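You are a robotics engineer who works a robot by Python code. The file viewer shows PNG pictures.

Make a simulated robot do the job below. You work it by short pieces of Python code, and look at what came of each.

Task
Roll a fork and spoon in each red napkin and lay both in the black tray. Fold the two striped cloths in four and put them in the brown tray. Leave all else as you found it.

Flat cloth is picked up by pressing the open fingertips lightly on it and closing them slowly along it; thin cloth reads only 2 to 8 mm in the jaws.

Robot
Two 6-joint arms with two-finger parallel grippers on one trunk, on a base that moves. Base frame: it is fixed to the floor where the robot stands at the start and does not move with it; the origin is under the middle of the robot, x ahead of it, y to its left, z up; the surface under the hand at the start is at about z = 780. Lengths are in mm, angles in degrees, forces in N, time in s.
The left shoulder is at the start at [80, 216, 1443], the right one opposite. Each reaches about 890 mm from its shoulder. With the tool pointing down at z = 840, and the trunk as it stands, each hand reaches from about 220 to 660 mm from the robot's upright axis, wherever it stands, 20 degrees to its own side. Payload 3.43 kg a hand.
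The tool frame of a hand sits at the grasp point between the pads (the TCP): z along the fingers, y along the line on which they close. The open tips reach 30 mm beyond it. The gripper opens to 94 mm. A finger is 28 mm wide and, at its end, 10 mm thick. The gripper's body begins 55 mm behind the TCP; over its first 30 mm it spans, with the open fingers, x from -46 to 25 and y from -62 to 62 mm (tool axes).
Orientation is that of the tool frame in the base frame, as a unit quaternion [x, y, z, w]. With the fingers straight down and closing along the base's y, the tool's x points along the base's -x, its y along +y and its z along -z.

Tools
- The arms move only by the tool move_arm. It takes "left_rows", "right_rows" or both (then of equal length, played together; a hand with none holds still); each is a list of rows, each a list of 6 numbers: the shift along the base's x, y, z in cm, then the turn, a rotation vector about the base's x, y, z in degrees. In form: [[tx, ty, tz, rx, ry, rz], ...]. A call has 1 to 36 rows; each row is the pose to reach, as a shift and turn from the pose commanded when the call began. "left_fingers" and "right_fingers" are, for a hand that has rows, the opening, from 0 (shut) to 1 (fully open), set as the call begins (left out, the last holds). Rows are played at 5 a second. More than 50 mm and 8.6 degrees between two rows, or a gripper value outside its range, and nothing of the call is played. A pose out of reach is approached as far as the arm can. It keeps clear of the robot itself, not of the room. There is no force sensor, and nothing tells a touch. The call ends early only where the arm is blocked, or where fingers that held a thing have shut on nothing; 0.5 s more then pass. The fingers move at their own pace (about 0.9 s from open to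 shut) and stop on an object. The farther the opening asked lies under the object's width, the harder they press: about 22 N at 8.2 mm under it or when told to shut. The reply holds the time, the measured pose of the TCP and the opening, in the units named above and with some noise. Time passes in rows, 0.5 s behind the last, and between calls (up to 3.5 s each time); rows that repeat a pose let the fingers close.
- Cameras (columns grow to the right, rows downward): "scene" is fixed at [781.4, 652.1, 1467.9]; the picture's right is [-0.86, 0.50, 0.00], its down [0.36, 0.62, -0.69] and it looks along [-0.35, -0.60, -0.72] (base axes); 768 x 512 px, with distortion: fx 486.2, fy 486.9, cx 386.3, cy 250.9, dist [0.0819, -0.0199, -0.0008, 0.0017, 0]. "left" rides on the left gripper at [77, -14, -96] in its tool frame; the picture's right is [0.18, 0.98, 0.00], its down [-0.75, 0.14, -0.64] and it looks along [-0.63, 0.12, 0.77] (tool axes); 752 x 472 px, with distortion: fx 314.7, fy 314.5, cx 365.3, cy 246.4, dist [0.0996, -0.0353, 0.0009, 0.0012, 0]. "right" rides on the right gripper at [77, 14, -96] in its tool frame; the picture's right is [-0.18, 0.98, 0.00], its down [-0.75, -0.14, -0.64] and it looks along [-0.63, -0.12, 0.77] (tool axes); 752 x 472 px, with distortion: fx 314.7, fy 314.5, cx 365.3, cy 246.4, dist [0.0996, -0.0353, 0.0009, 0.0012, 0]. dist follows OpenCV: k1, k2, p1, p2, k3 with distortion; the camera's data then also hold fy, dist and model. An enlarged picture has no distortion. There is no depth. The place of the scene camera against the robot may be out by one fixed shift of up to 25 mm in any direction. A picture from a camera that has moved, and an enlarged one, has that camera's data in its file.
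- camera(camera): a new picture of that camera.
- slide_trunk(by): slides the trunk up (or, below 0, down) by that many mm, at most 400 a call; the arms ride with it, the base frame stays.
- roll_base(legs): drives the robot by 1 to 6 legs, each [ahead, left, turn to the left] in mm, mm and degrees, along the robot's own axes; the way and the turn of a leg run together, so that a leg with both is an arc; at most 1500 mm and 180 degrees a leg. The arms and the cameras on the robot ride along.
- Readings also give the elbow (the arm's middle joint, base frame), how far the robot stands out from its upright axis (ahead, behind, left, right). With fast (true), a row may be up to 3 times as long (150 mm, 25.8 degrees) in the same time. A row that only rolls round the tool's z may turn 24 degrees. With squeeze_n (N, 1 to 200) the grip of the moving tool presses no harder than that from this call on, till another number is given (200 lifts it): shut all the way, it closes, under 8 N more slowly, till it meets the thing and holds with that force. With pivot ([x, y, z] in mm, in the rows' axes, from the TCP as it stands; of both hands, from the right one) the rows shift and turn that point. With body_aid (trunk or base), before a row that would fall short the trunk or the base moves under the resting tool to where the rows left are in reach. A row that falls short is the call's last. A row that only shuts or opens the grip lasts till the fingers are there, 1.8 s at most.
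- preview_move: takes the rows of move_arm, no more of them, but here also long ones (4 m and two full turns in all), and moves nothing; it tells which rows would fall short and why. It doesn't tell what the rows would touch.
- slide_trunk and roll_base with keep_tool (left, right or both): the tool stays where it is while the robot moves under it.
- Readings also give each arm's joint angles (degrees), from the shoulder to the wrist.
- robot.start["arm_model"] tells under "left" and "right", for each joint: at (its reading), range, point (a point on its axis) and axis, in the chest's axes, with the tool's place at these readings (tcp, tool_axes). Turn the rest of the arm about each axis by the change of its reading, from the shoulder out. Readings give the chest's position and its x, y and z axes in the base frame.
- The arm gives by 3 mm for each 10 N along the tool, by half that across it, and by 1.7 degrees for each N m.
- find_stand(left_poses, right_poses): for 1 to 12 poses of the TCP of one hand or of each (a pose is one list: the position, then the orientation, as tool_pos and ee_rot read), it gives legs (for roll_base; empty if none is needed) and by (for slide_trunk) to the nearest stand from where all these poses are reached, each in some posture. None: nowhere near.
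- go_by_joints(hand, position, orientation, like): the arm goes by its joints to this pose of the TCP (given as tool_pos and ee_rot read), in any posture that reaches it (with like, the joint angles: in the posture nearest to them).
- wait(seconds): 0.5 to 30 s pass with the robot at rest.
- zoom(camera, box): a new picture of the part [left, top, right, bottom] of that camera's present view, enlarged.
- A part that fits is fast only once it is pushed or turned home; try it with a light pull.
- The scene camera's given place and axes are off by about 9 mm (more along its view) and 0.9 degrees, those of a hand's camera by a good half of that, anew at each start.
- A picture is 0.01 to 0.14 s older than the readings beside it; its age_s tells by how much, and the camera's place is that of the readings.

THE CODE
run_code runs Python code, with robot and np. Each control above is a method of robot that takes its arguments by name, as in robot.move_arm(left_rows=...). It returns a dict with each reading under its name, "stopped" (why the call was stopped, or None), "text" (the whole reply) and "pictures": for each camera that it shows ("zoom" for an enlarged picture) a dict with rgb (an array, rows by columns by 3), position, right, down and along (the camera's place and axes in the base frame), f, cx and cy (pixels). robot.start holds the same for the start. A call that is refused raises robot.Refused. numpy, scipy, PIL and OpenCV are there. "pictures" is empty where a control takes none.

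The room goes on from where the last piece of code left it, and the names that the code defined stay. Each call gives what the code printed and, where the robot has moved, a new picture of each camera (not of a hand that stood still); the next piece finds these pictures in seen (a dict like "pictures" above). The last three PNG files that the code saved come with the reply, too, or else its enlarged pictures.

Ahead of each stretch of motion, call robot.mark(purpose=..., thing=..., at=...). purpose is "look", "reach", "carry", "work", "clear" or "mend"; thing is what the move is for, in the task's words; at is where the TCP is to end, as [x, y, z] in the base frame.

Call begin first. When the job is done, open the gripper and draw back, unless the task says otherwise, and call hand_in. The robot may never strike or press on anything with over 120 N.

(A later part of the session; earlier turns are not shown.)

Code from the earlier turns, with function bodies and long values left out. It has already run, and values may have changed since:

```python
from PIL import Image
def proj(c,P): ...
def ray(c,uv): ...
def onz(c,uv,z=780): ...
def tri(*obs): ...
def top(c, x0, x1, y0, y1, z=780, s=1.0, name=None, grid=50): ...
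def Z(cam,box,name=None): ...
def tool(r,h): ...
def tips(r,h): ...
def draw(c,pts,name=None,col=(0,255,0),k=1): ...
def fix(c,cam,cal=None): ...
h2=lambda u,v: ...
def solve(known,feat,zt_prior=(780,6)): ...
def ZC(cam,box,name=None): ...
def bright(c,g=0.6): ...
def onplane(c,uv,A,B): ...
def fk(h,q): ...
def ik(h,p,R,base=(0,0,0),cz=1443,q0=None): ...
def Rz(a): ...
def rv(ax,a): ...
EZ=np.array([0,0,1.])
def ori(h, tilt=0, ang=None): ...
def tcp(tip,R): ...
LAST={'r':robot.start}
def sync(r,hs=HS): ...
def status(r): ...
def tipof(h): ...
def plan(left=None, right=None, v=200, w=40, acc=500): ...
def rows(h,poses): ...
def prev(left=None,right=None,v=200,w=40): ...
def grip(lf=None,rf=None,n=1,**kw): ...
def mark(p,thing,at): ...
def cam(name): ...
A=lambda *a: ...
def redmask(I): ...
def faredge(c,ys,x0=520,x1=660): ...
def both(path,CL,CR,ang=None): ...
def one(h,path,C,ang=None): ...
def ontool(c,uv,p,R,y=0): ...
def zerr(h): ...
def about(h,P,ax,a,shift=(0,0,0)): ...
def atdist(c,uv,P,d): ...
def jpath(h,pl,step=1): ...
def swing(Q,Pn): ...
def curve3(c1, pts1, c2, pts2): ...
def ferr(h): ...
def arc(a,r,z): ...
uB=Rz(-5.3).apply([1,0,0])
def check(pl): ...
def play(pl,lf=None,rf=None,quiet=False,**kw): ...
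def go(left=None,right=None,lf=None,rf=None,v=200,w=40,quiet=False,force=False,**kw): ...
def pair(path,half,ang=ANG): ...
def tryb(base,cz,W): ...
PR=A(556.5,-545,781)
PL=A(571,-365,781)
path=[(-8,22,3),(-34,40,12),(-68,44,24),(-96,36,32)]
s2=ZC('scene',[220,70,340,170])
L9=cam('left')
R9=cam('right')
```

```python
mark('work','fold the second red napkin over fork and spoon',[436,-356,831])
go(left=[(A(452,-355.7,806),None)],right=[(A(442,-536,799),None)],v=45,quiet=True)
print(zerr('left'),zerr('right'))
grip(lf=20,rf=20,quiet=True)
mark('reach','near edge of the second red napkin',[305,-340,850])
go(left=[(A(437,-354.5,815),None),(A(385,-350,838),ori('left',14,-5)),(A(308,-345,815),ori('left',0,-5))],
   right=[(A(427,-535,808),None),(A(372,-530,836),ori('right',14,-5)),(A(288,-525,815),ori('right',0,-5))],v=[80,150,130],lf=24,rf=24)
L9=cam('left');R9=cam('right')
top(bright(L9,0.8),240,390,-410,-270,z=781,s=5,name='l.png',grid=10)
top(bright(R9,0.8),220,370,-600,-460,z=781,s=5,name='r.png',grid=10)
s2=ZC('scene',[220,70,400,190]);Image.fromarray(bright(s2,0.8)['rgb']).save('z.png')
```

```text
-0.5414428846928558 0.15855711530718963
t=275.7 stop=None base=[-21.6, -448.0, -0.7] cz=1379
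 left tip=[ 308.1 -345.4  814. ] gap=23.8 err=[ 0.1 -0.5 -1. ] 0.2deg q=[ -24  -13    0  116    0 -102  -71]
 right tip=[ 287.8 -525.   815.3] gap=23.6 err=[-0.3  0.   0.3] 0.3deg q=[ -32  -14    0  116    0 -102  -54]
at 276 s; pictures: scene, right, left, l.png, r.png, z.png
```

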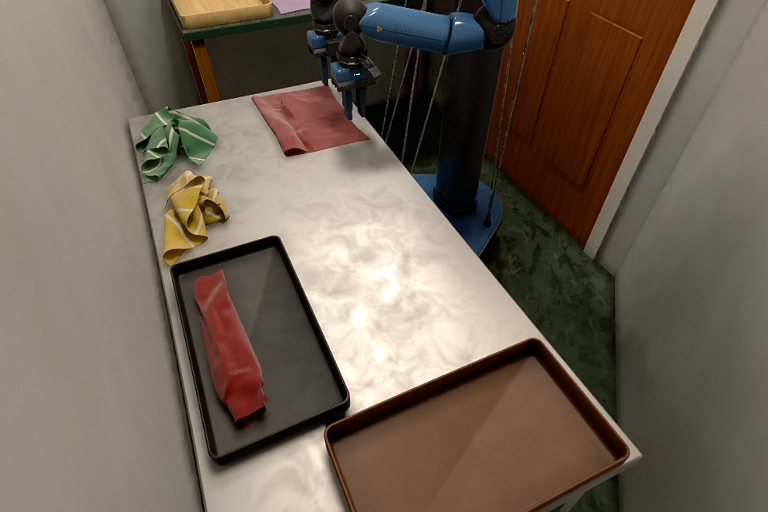

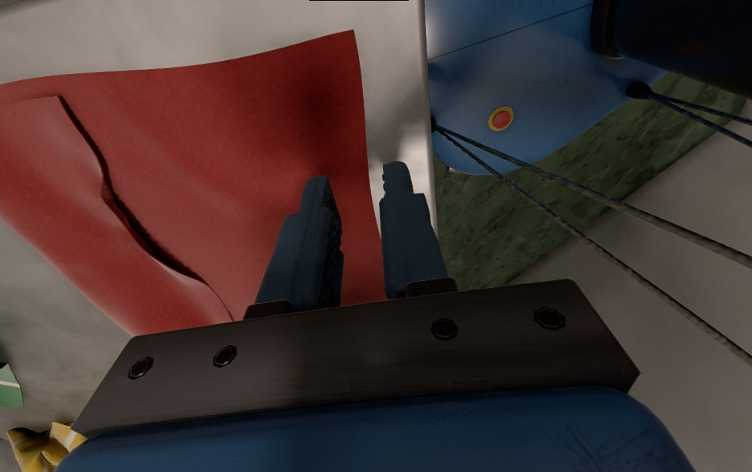

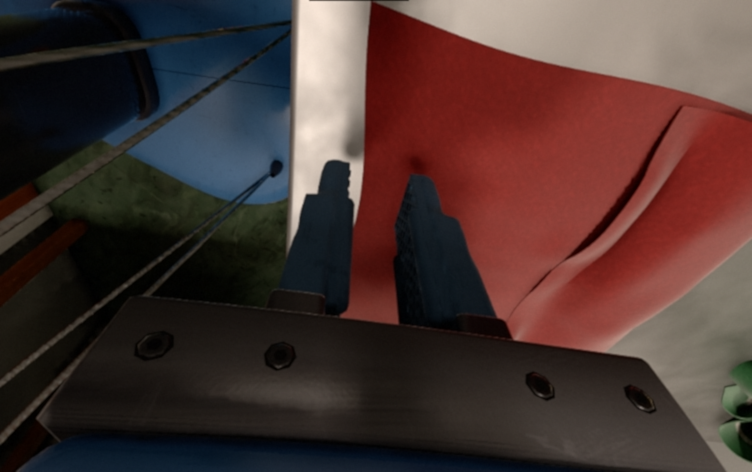

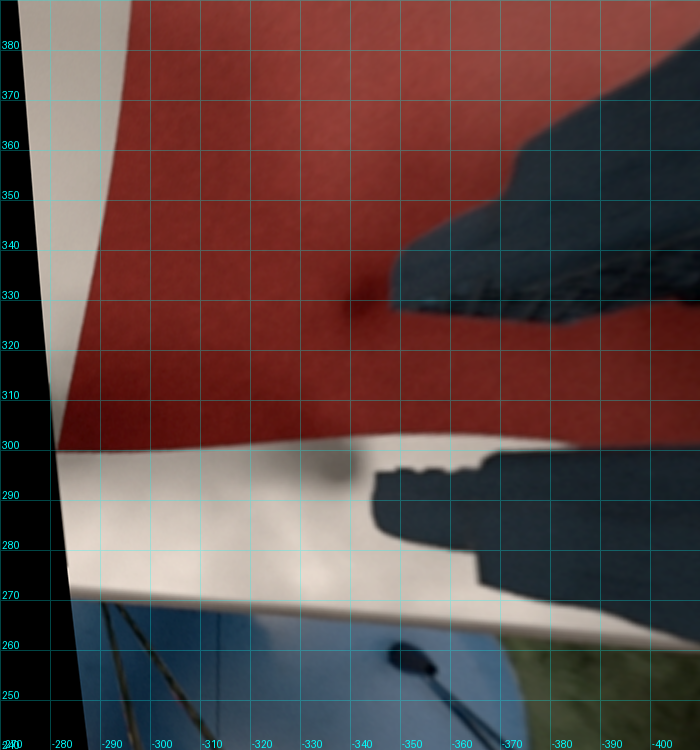

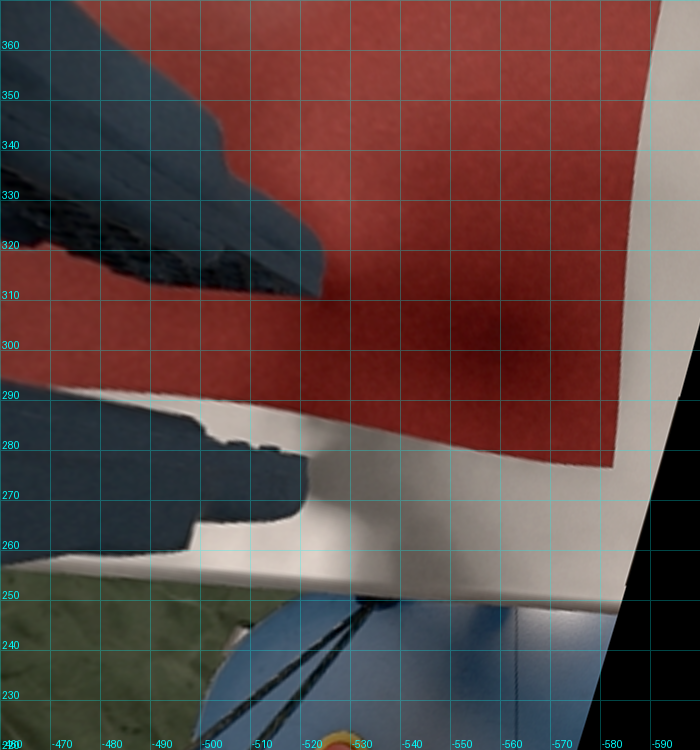

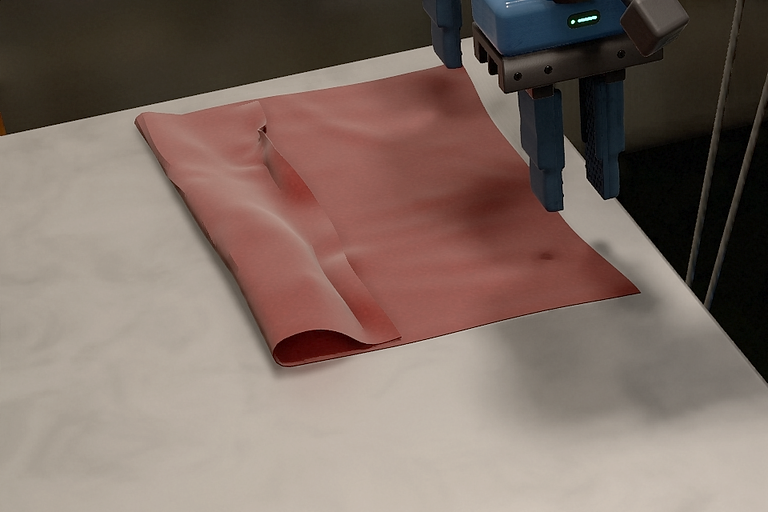

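```python
top(bright(s2,0.8),250,560,-640,-260,z=783,s=2.8,name='t1.png',grid=20)
top(bright(L9,0.8),250,560,-640,-260,z=783,s=2.8,name='t2.png',grid=20)
top(bright(R9,0.8),250,560,-640,-260,z=783,s=2.8,name='t3.png',grid=20)
```

```text
at 276 s; pictures: t1.png, t2.png, t3.png
```

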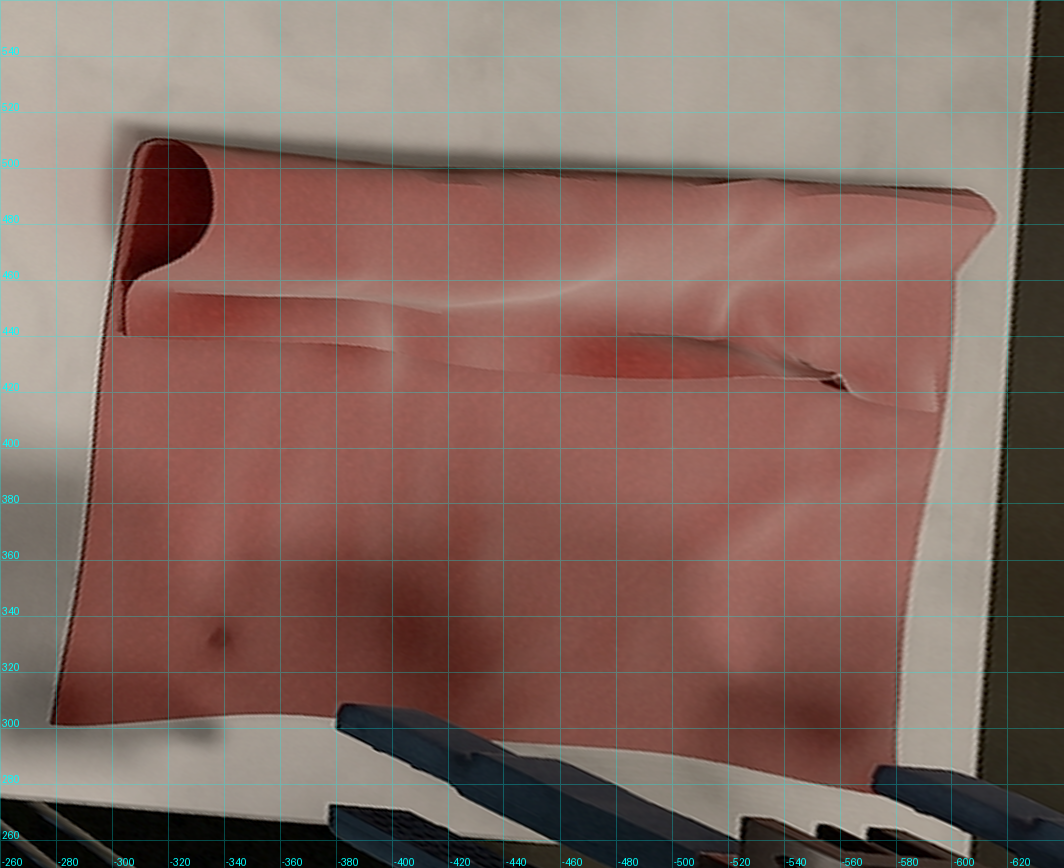

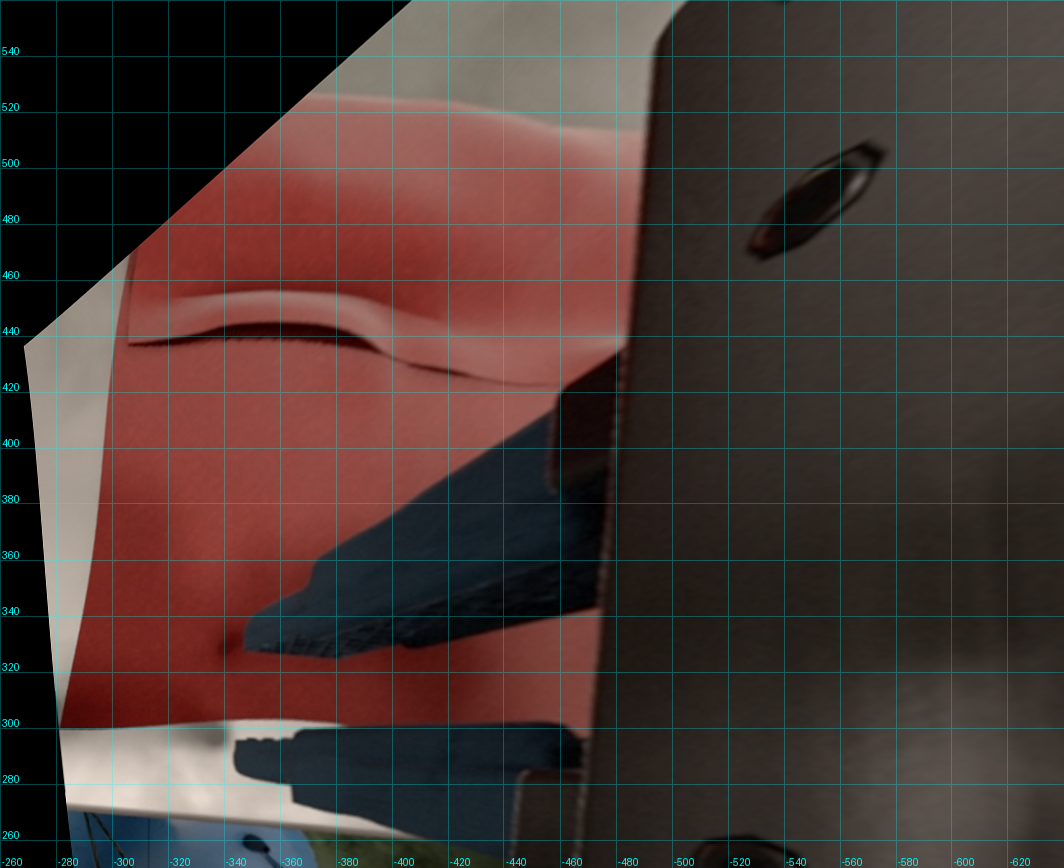

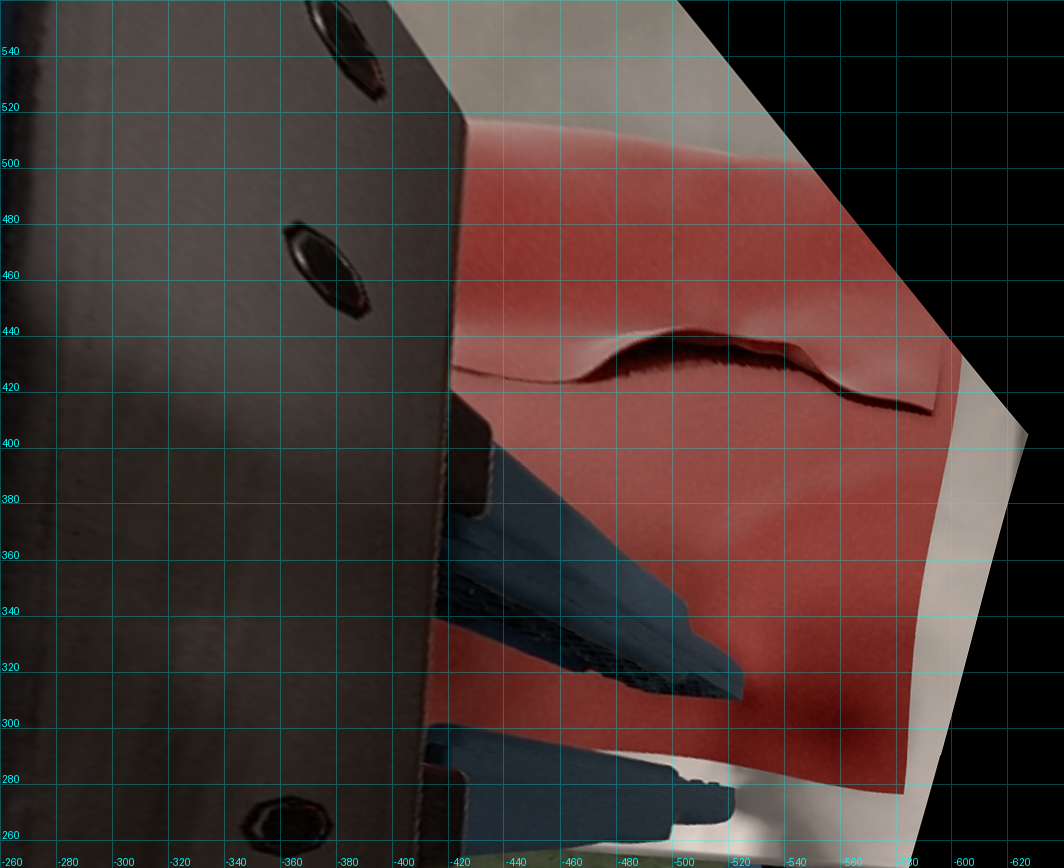

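```python
PL=A(318.5,-345,781);PR=A(302,-525,781)
mark('reach','near edge of the second red napkin',PL+30*EZ)
go(left=[(PL+9*EZ,ori('left',0,-2)),(PL-1.2*EZ,None)],right=[(PR+9*EZ,ori('right',0,-8)),(PR-1.0*EZ,None)],v=[80,25],quiet=True)
print(zerr('left'),zerr('right'))
assert max(zerr('left'),zerr('right'))<3.2
mark('work','pinch the edge of the second red napkin',PL+30*EZ)
grip(lf=0,rf=0,squeeze_n=15)
assert min(LAST['r']['left_finger_gap'],LAST['r']['right_finger_gap'])>0.8
path=[(10,34,2),(52,84,5),(122,104,4),(180,76,-2),(214,36,-9),(226,16,-11)]
W=both(path,PL,PR,-4.3)
W['right']=[(t+k*uB,R_) for (t,R_),k in zip(W['right'],(0,2,7,13,18,19))]
mark('work','roll the second red napkin',tcp(*W['left'][-1]))
go(**W,v=[100,130,130,110,80,60],squeeze_n=200)
L9=cam('left');R9=cam('right')
s2=ZC('scene',[200,70,340,180]);Image.fromarray(bright(s2,0.8)['rgb']).save('z.png')
```

```text
1.3000000000000682 1.0000000000001137
t=279.2 stop=None base=[-21.6, -448.0, -0.7] cz=1379
 left tip=[ 319.3 -345.9  781.1] gap=1.9 err=[ 0.7 -0.9  1.3] 0.2deg q=[-23 -12   0 109   0 -97 -68]
 right tip=[ 301.6 -524.6  781. ] gap=1.9 err=[-0.5  0.4  1. ] 0.3deg q=[-31 -12   0 109   0 -96 -52]
t=283.8 stop=None base=[-21.6, -448.0, -0.7] cz=1379
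 left tip=[ 544.2 -362.8  796.2] gap=1.8 err=[ 0.5 -0.8 -0.8] 0.4deg q=[-14  34   0  50   2 -95 -80]
 right tip=[ 546.3 -543.4  796.9] gap=1.9 err=[-0.1  0.4 -0. ] 0.3deg q=[-13  34   0  50   3 -94 -73]
at 284 s; pictures: scene, right, left, z.png
```

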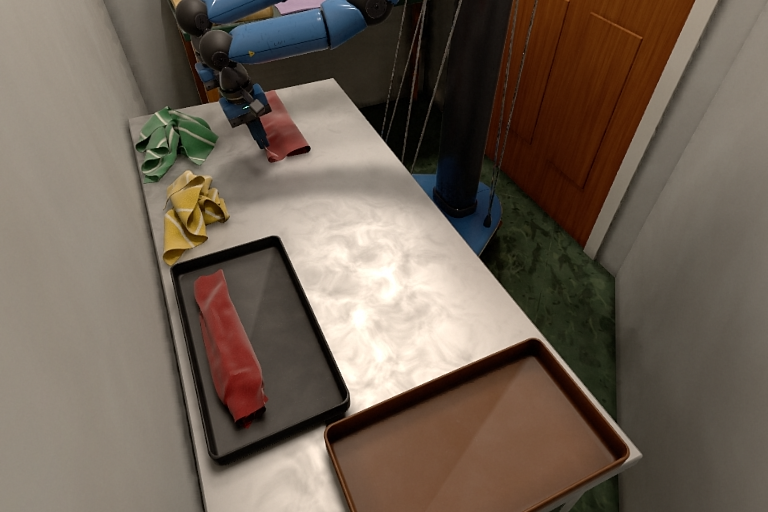

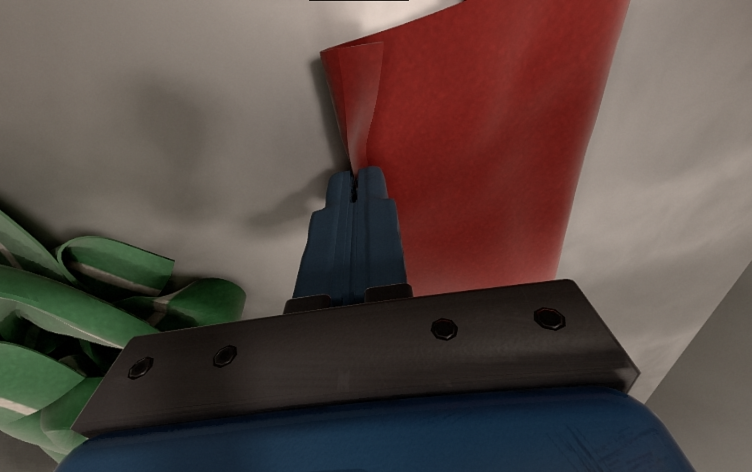

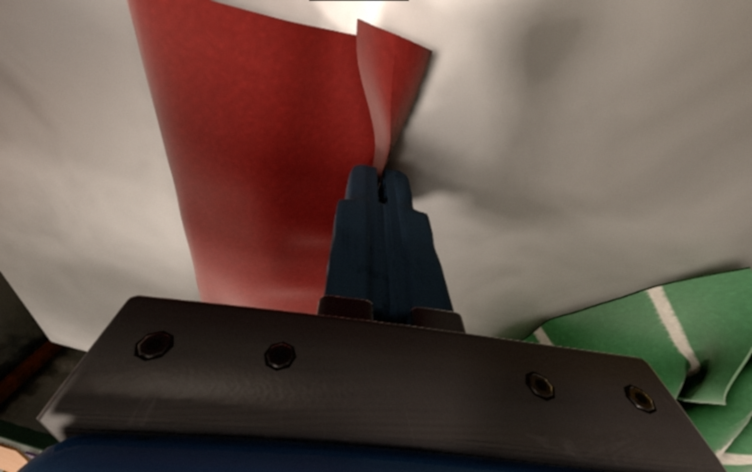

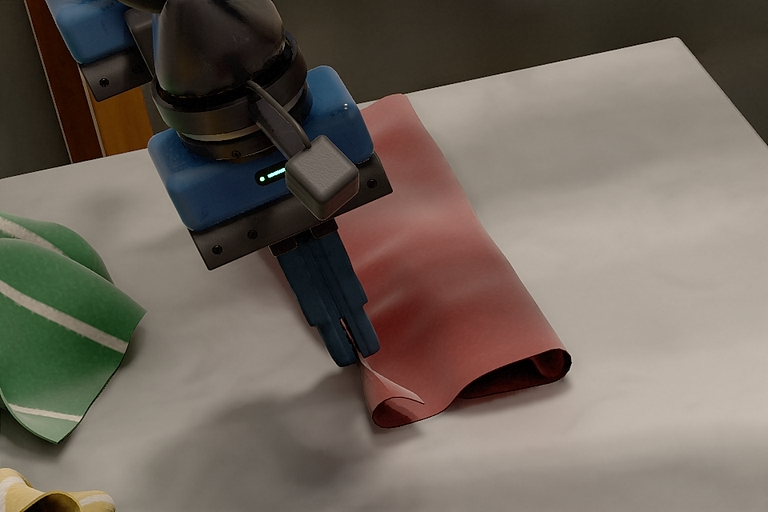

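```python
print('front fold scene',onz(s2,[(571,360),(520,278),(470,205),(408,97)],790))
print('front fold L',onz(L9,[(131,10),(160,130),(182,230),(200,298)],789))
print('front fold R',onz(R9,[(628,5),(602,90),(576,190),(558,275)],789))
c=ZC('scene',[258,135,322,175]);Image.fromarray(bright(c,0.5)['rgb']).save('z.png')
```

```text
front fold scene [[ 449.  -305.1  790. ]
 [ 442.  -388.4  790. ]
 [ 437.5 -470.2  790. ]
 [ 423.9 -601.1  790. ]]
front fold L [[ 446.1 -312.   789. ]
 [ 442.8 -355.2  789. ]
 [ 437.5 -412.7  789. ]
 [ 435.3 -471.3  789. ]]
front fold R [[ 428.9 -579.3  789. ]
 [ 432.  -549.5  789. ]
 [ 434.6 -498.2  789. ]
 [ 436.1 -429.4  789. ]]
at 284 s; pictures: z.png
```

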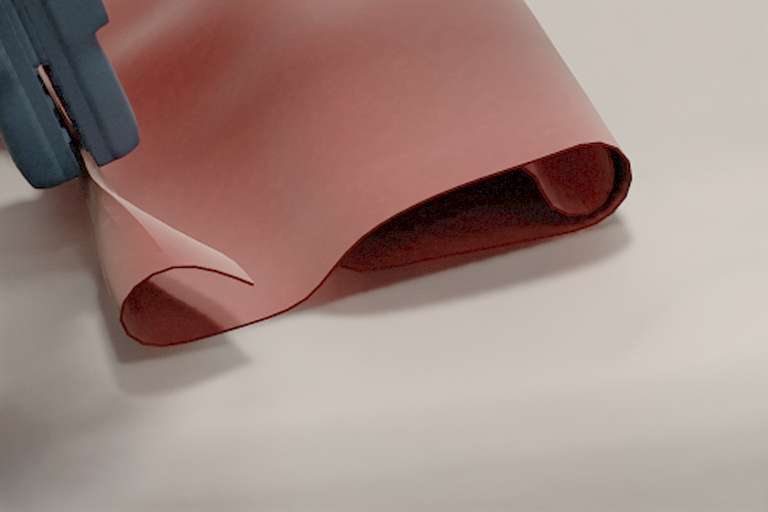

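```python
mark('work','roll the second red napkin',[576,-365,823])
go(left=[(tipof('left')+26*uB-3*EZ,None)],right=[(tipof('right')+25*uB-4*EZ,None)],v=40,quiet=True)
print(ferr('left'),ferr('right'))
L9=cam('left');R9=cam('right')
print('front fold L',np.round(tipof('left')))
mark('clear','second red napkin',[595,-365,850])
grip(lf=16,rf=16,quiet=True)
tl=tipof('left');tr=tipof('right')
go(left=[(tl+14*uB-3*EZ,ori('left',-6,-4)),(tl+24*uB+2*EZ,ori('left',-2,-4)),(tl+20*uB+40*EZ,ori('left',0,-4)),(A(505,-315,845),None)],
   right=[(tr+14*uB-3*EZ,ori('right',-6,-4)),(tr+24*uB+2*EZ,ori('right',-2,-4)),(tr+20*uB+40*EZ,ori('right',0,-4)),(A(490,-597,845),None)],v=[60,60,120,170])
L9=cam('left');R9=cam('right')
s2=ZC('scene',[200,70,340,180]);Image.fromarray(bright(s2,0.8)['rgb']).save('z.png')
top(bright(L9,0.7),420,620,-430,-270,z=783,s=4.5,name='l.png',grid=10)
top(bright(R9,0.7),410,610,-640,-480,z=783,s=4.5,name='r.png',grid=10)
```

```text
[ 0.83916086 -0.923974   -1.2488155 ] [0.2161163  0.23869658 0.3511845 ]
front fold L [ 570. -364.  794.]
t=288.9 stop=None base=[-21.6, -448.0, -0.7] cz=1379
 left tip=[ 505.3 -315.4  844.4] gap=15.8 err=[ 0.4 -0.4 -0.6] 0.3deg q=[ -10   16    0   88    0 -104  -84]
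 right tip=[ 489.9 -596.7  845.2] gap=15.9 err=[-0.2  0.3  0.2] 0.2deg q=[ -10   13    0   92    0 -105  -77]
at 289 s; pictures: scene, right, left, z.png, l.png, r.png
```

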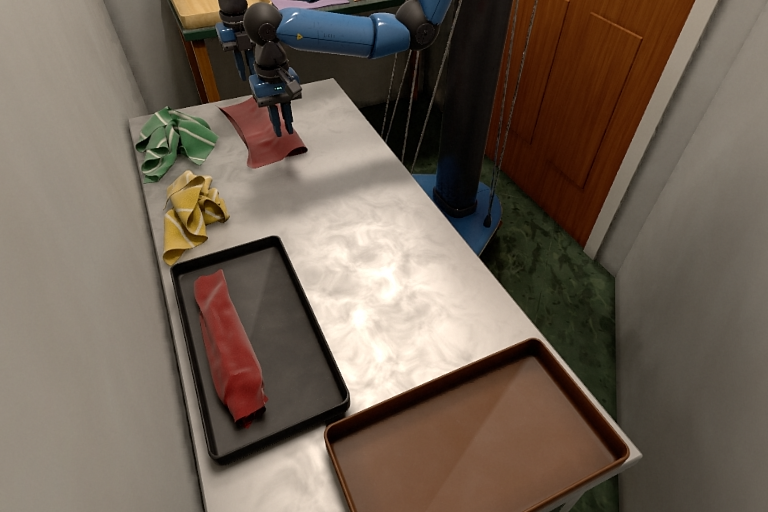

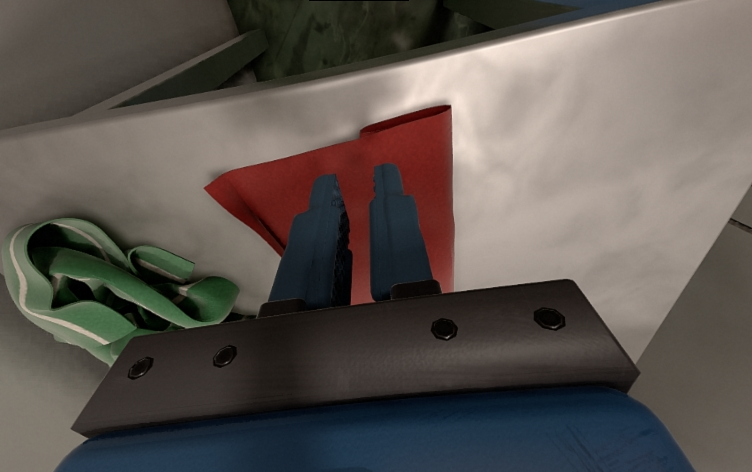

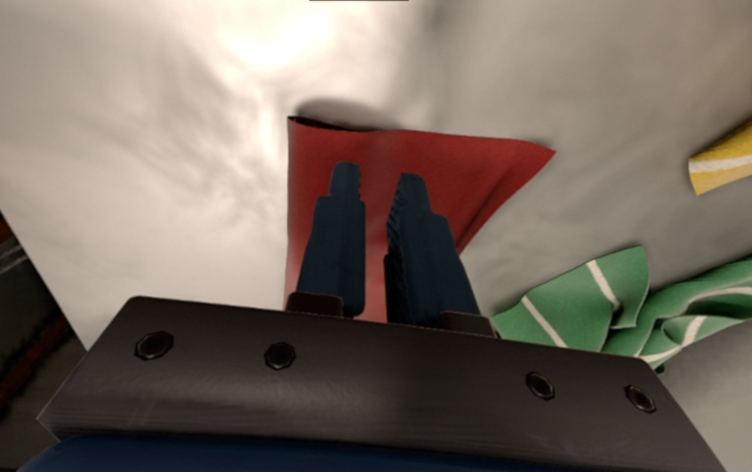

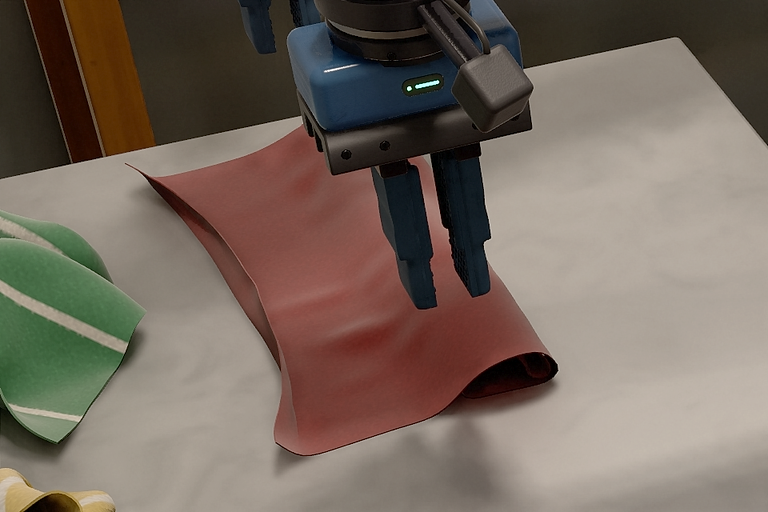

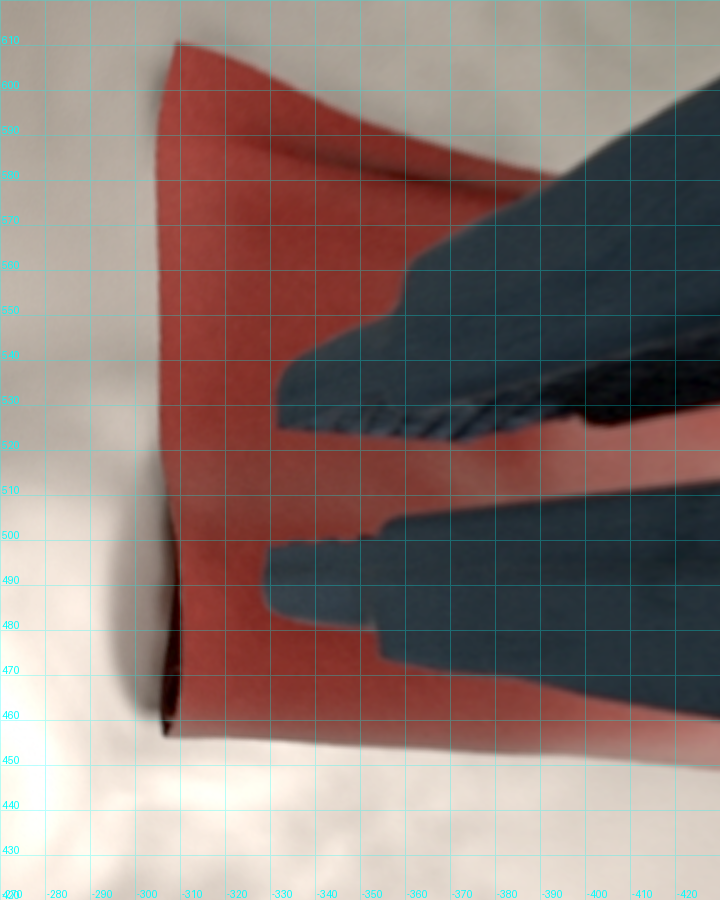

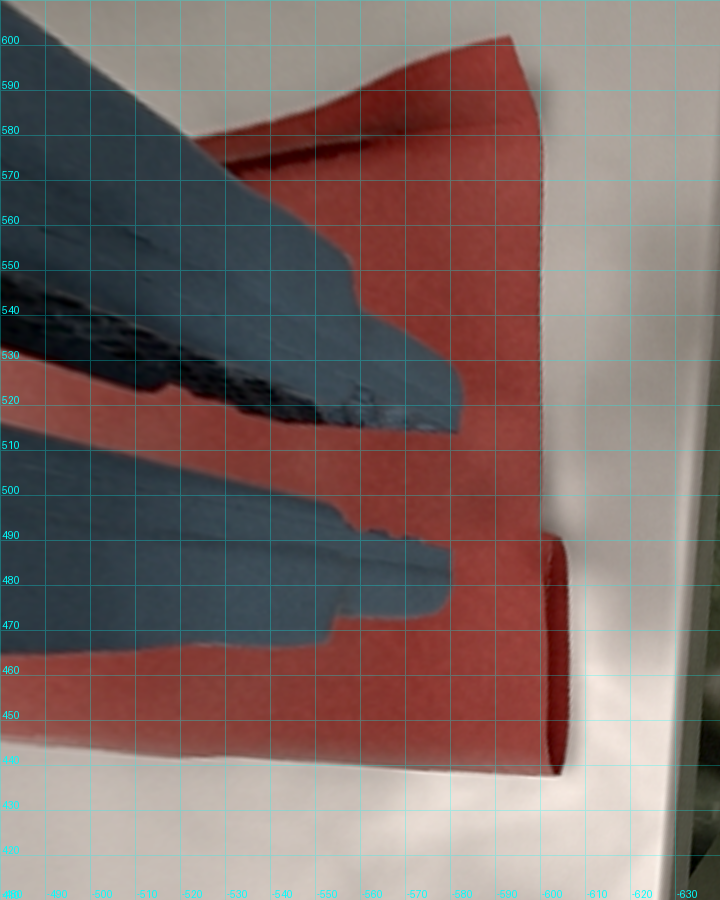

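```python
PL=A(506,-324,781);PR=A(487,-586,781)
mark('reach','ends of the second red napkin',tcp(PL,ori('left',-6,-4)))
go(left=[(PL+30*EZ,ori('left',-6,-4)),(PL+12*EZ,None),(PL-0.3*EZ,None)],right=[(PR+30*EZ,ori('right',-6,-4)),(PR+12*EZ,None),(PR-0.3*EZ,None)],lf=40,rf=40,v=[90,70,25])
print(zerr('left'),zerr('right'))
assert max(zerr('left'),zerr('right'))<4.2
mark('work','pinch the ends of the second red napkin',tcp(PL,ori('left',-6,-4)))
grip(lf=0,rf=0,squeeze_n=20)
assert min(LAST['r']['left_finger_gap'],LAST['r']['right_finger_gap'])>2.7
mark('carry','second red napkin with fork and spoon',tcp(PL+31*EZ,ori('left',0,-4)))
go(left=[(PL+[-2,-0.3,31],ori('left',0,-4))],right=[(PR+[-2,0.3,31],ori('right',0,-4))],v=50,squeeze_n=200)
c=ZC('left',[290,100,480,220]);Image.fromarray(bright(c,0.5)['rgb']).save('z1.png')
c=ZC('right',[260,100,450,220]);Image.fromarray(bright(c,0.6)['rgb']).save('z2.png')
s2=ZC('scene',[230,100,330,180]);Image.fromarray(bright(s2,0.6)['rgb']).save('z.png')
```

```text
t=290.9 stop=None base=[-21.7, -448.0, -0.7] cz=1379
 left tip=[ 506.6 -324.8  783.9] gap=39.6 err=[ 0.4 -0.8  3.3] 0.5deg q=[-11  20   0  70   1 -96 -83]
 right tip=[ 487.1 -585.6  784. ] gap=39.6 err=[-0.   0.5  3.3] 0.3deg q=[-10  17   0  75   1 -98 -76]
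3.2643431389518582 3.2643431389518582
t=296.1 stop=None base=[-21.6, -448.0, -0.7] cz=1379
 left tip=[ 506.9 -324.8  782.4] gap=2.9 err=[ 1.1 -0.8  1.7] 0.3deg q=[-11  21   0  70   1 -96 -83]
 right tip=[ 486.7 -585.3  782.8] gap=3.0 err=[-0.4  0.8  2.1] 0.3deg q=[-10  17   0  75   1 -98 -76]
t=297.6 stop=None base=[-21.6, -448.0, -0.7] cz=1379
 left tip=[ 504.6 -324.7  811.4] gap=2.9 err=[ 0.7 -0.4 -0.6] 0.3deg q=[-11  16   0  82   0 -98 -83]
 right tip=[ 485.  -585.7  811.7] gap=2.9 err=[ 0.2  0.  -0.3] 0.4deg q=[ -11   13    0   86    0 -100  -76]
at 298 s; pictures: scene, right, left, z1.png, z2.png, z.png
```

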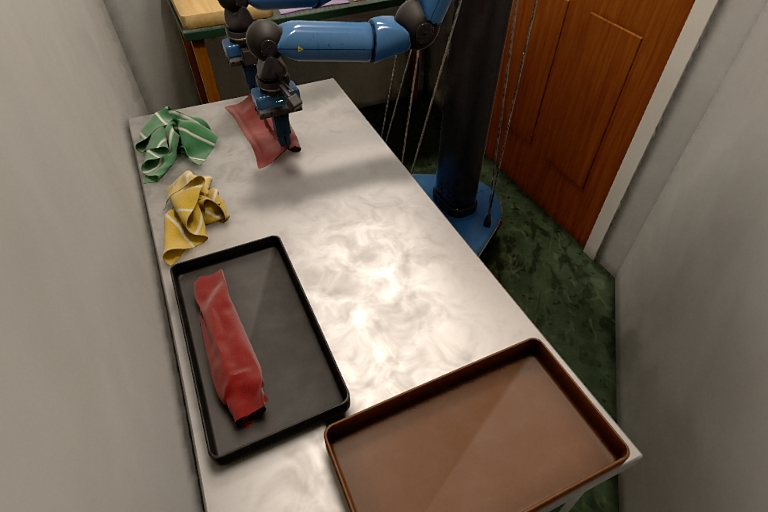

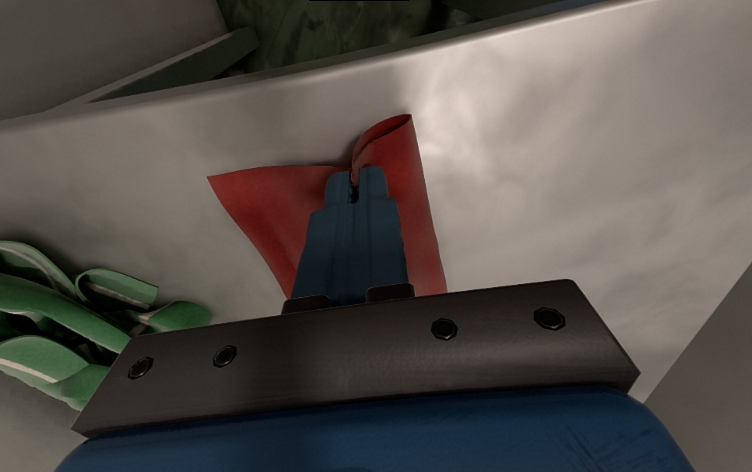

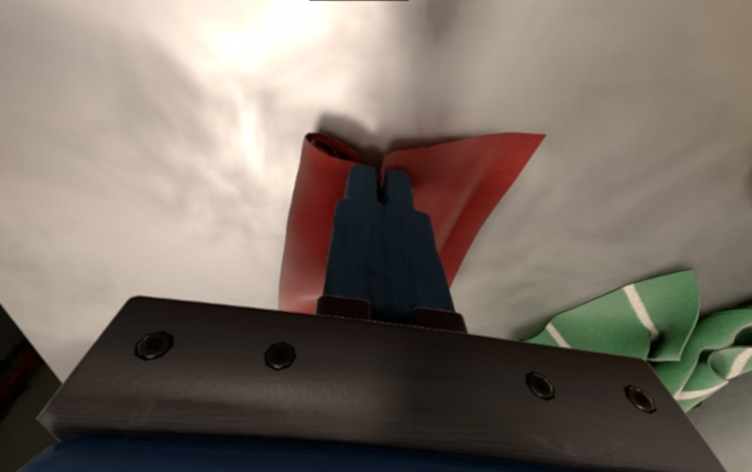

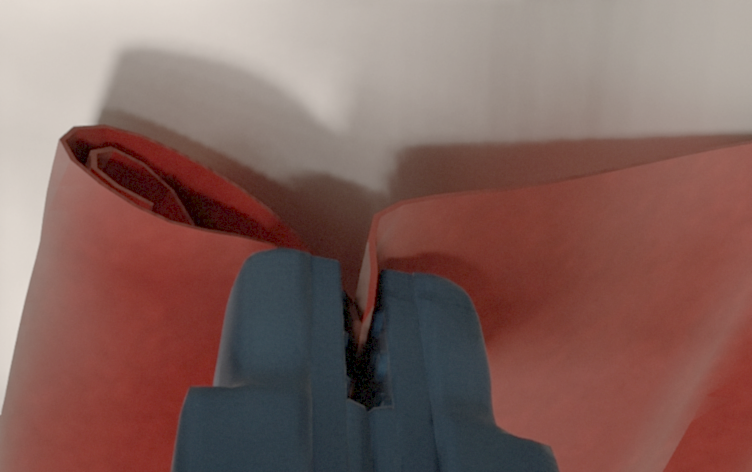

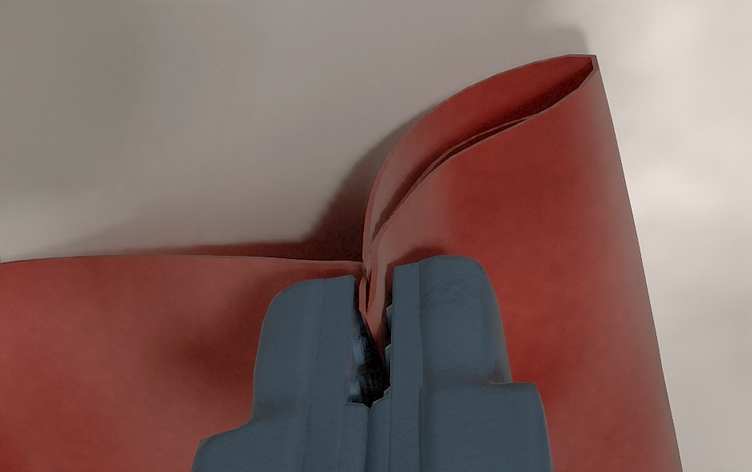

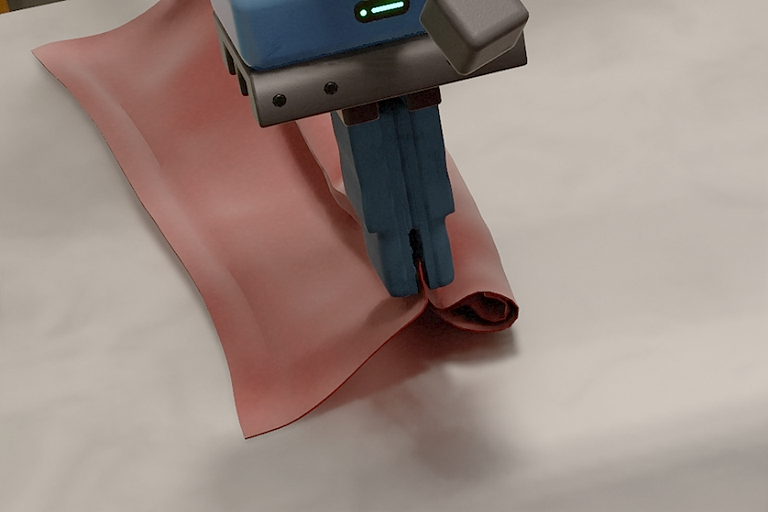

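```python
half=np.linalg.norm(tipof('left')-tipof('right'))/2;print(half)
path=[(675,141,935,20),(732,137,836,22),(690,140,799,27)]
for base,cz in [((40,0,0),1379),((30,40,0),1379)]:
    print(base,cz)
    for o in tryb(base,cz,pair(path,half,-4.6)):print('  ',o)
mark('carry','second red napkin with fork and spoon',tcp(A(685,272,930),ori('left',20,-4.6)))
go(**pair([(486,-454,850,6),(486,-454,938,15)],half,-4.2),v=[60,90])
c=ZC('scene',[200,40,380,200]);Image.fromarray(bright(c,0.7)['rgb']).save('z.png')
```

```text
131.0448014993346
(40, 0, 0) 1379
   ('l', [7, 24, 0, 89, 4, -94, -101], 0.0)
   ('l', [6, 31, 0, 59, 4, -69, -102], 0.0)
   ('l', [8, 21, 0, 68, 6, -62, -104], 0.0)
   ('r', [-27, 29, 0, 81, -10, -93, -61], 0.0)
   ('r', [-24, 37, 0, 49, -11, -67, -59], 0.0)
   ('r', [-27, 27, 0, 58, -16, -63, -54], 0.0)
(30, 40, 0) 1379
   ('l', [3, 25, 0, 87, 2, -93, -97], 0.0)
   ('l', [2, 33, 0, 56, 3, -67, -97], 0.0)
   ('l', [3, 22, 0, 66, 4, -61, -98], 0.0)
   ('r', [-22, 28, 0, 83, -9, -93, -65], 0.0)
   ('r', [-20, 36, 0, 51, -10, -67, -63], 0.0)
   ('r', [-23, 25, 0, 61, -14, -62, -59], 0.0)
t=300.4 stop=None base=[-21.6, -448.0, -0.7] cz=1379
 left tip=[ 495.9 -323.6  936.7] gap=2.9 err=[ 0.6 -0.3 -1.2] 0.6deg q=[ -12    9    0  113   -2 -108  -82]
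 right tip=[ 476.7 -584.3  938. ] gap=2.9 err=[0.4 0.3 0. ] 0.2deg q=[ -14    7    0  116   -5 -109  -74]
at 300 s; pictures: scene, right, left, z.png
```

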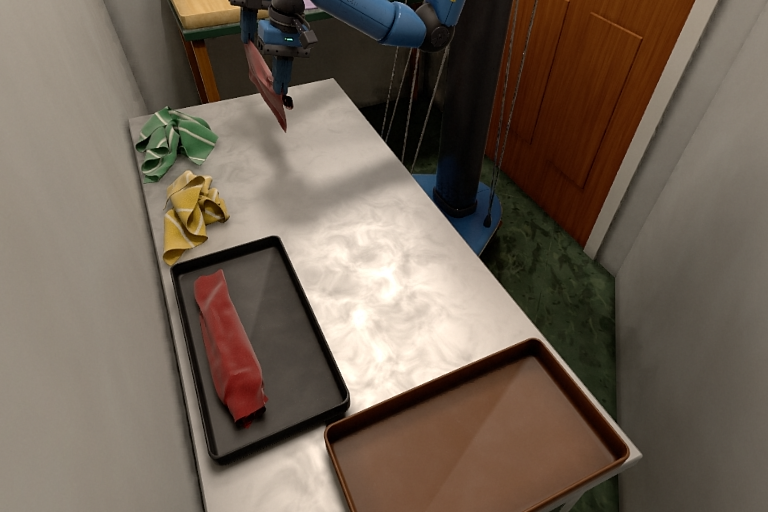

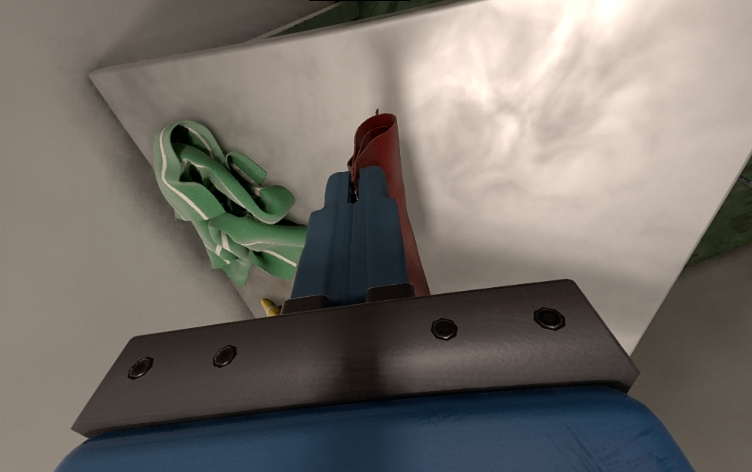

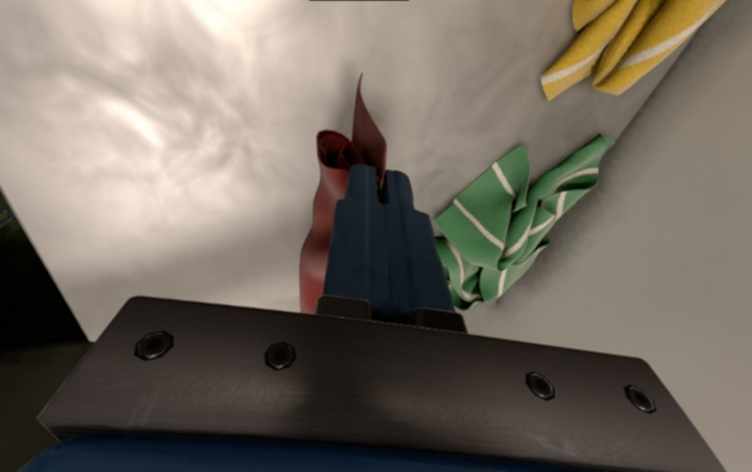

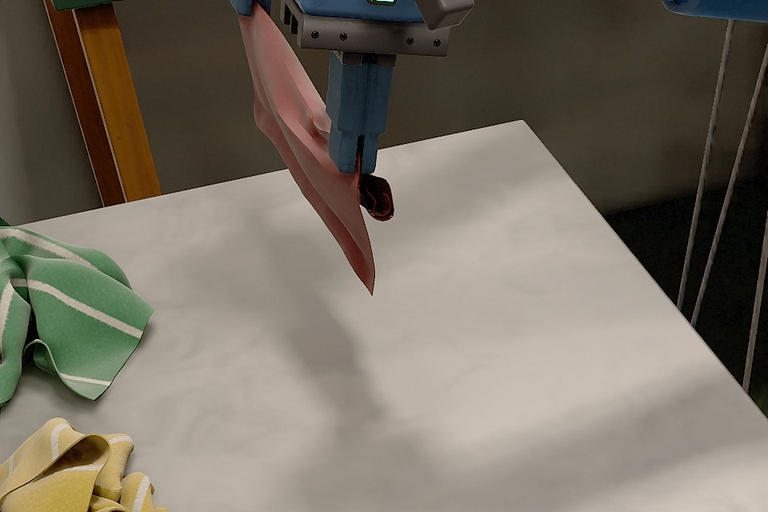

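```python
l=cam('left')
print('tail corner',tri((c,(372,294)),(l,(361,74))),'loop',tri((c,(388,221)),(l,(322,130))))
GL1=ZC('left',[420,110,640,330]);GR1=ZC('right',[130,100,330,300]);YL1=ZC('left',[520,0,740,140])
r=robot.roll_base(legs=[[56,452,0]]);sync(r);status(r)
YR2=ZC('right',[0,0,300,220]);Image.fromarray(bright(YR2,0.7)['rgb']).save('z.png')
```

```text
tail corner (array([ 505.2, -294.7,  855.2]), [np.float64(1.1), np.float64(1.1)]) loop (array([ 479.2, -311.1,  895.1]), [np.float64(0.7), np.float64(0.7)])
t=303.8 stop=None base=[40.4, -7.8, -0.1] cz=1379
 left tip=[554.2 121.7 936.6] gap=2.9 err=[0. 0. 0.] 0.0deg q=[ -12    9    0  113   -2 -107  -82]
 right tip=[ 536.  -139.   937.9] gap=2.9 err=[0. 0. 0.] 0.0deg q=[ -14    7    0  116   -5 -108  -74]
at 304 s; pictures: scene, right, left, z.png
```

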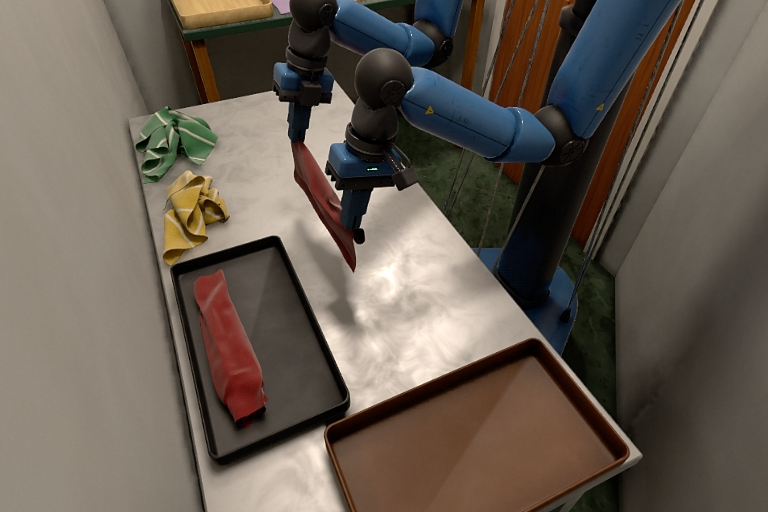

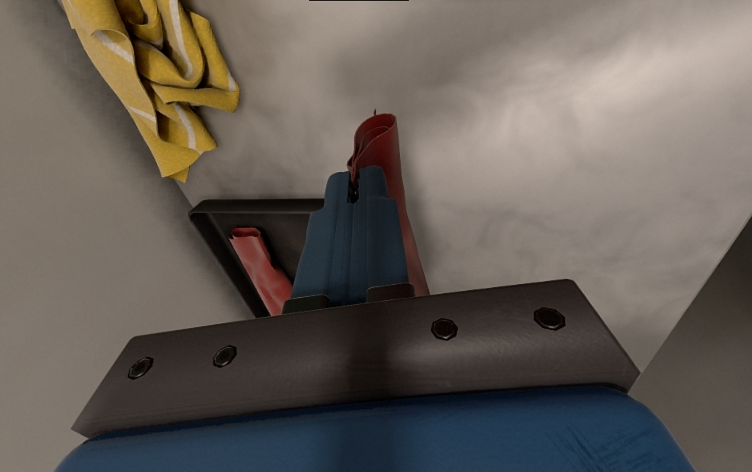

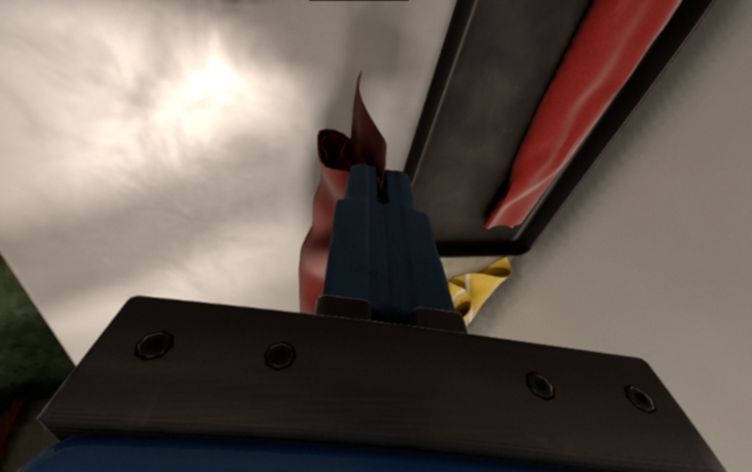

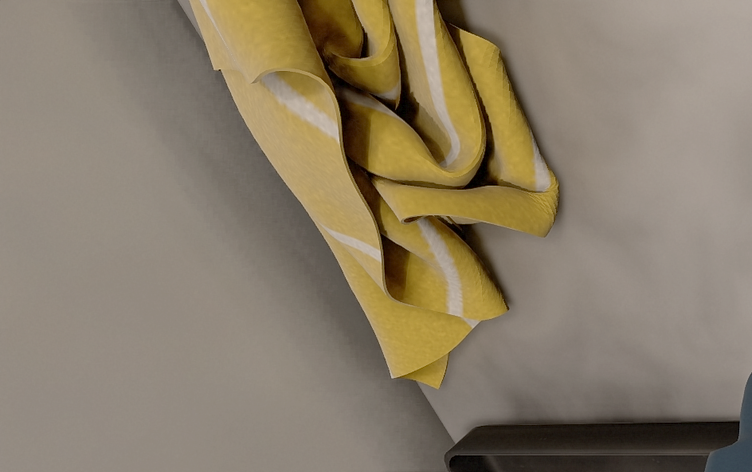

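```python
mark('carry','second red napkin with fork and spoon',tcp(A(700,269,799),ori('left',27,-4.6)))
go(**pair([(650,110,936,18),(672,138,915,19),(674,139,882,19),(695,137.5,866,20),(714,136,853,21),(727,135,843,22)],half,-4.6),v=[170,120,80,60,60,60])
c=ZC('scene',[170,215,390,400]);Image.fromarray(bright(c,0.7)['rgb']).save('z.png')
c2=ZC('left',[270,70,470,220]);Image.fromarray(bright(c2,0.5)['rgb']).save('z1.png')
c3=ZC('right',[280,70,480,220]);Image.fromarray(bright(c3,0.6)['rgb']).save('z2.png')
```

```text
t=308.2 stop=None base=[40.4, -8.0, -0.1] cz=1379
 left tip=[736.9 264.5 843.3] gap=2.9 err=[-0.5 -1.2  0.4] 0.5deg q=[   7   30    0   62    4  -71 -102]
 right tip=[716.3   2.7 842.6] gap=2.9 err=[-0.3 -1.8 -0.4] 0.3deg q=[-25  36   0  52 -11 -69 -59]
at 308 s; pictures: scene, right, left, z.png, z1.png, z2.png
```

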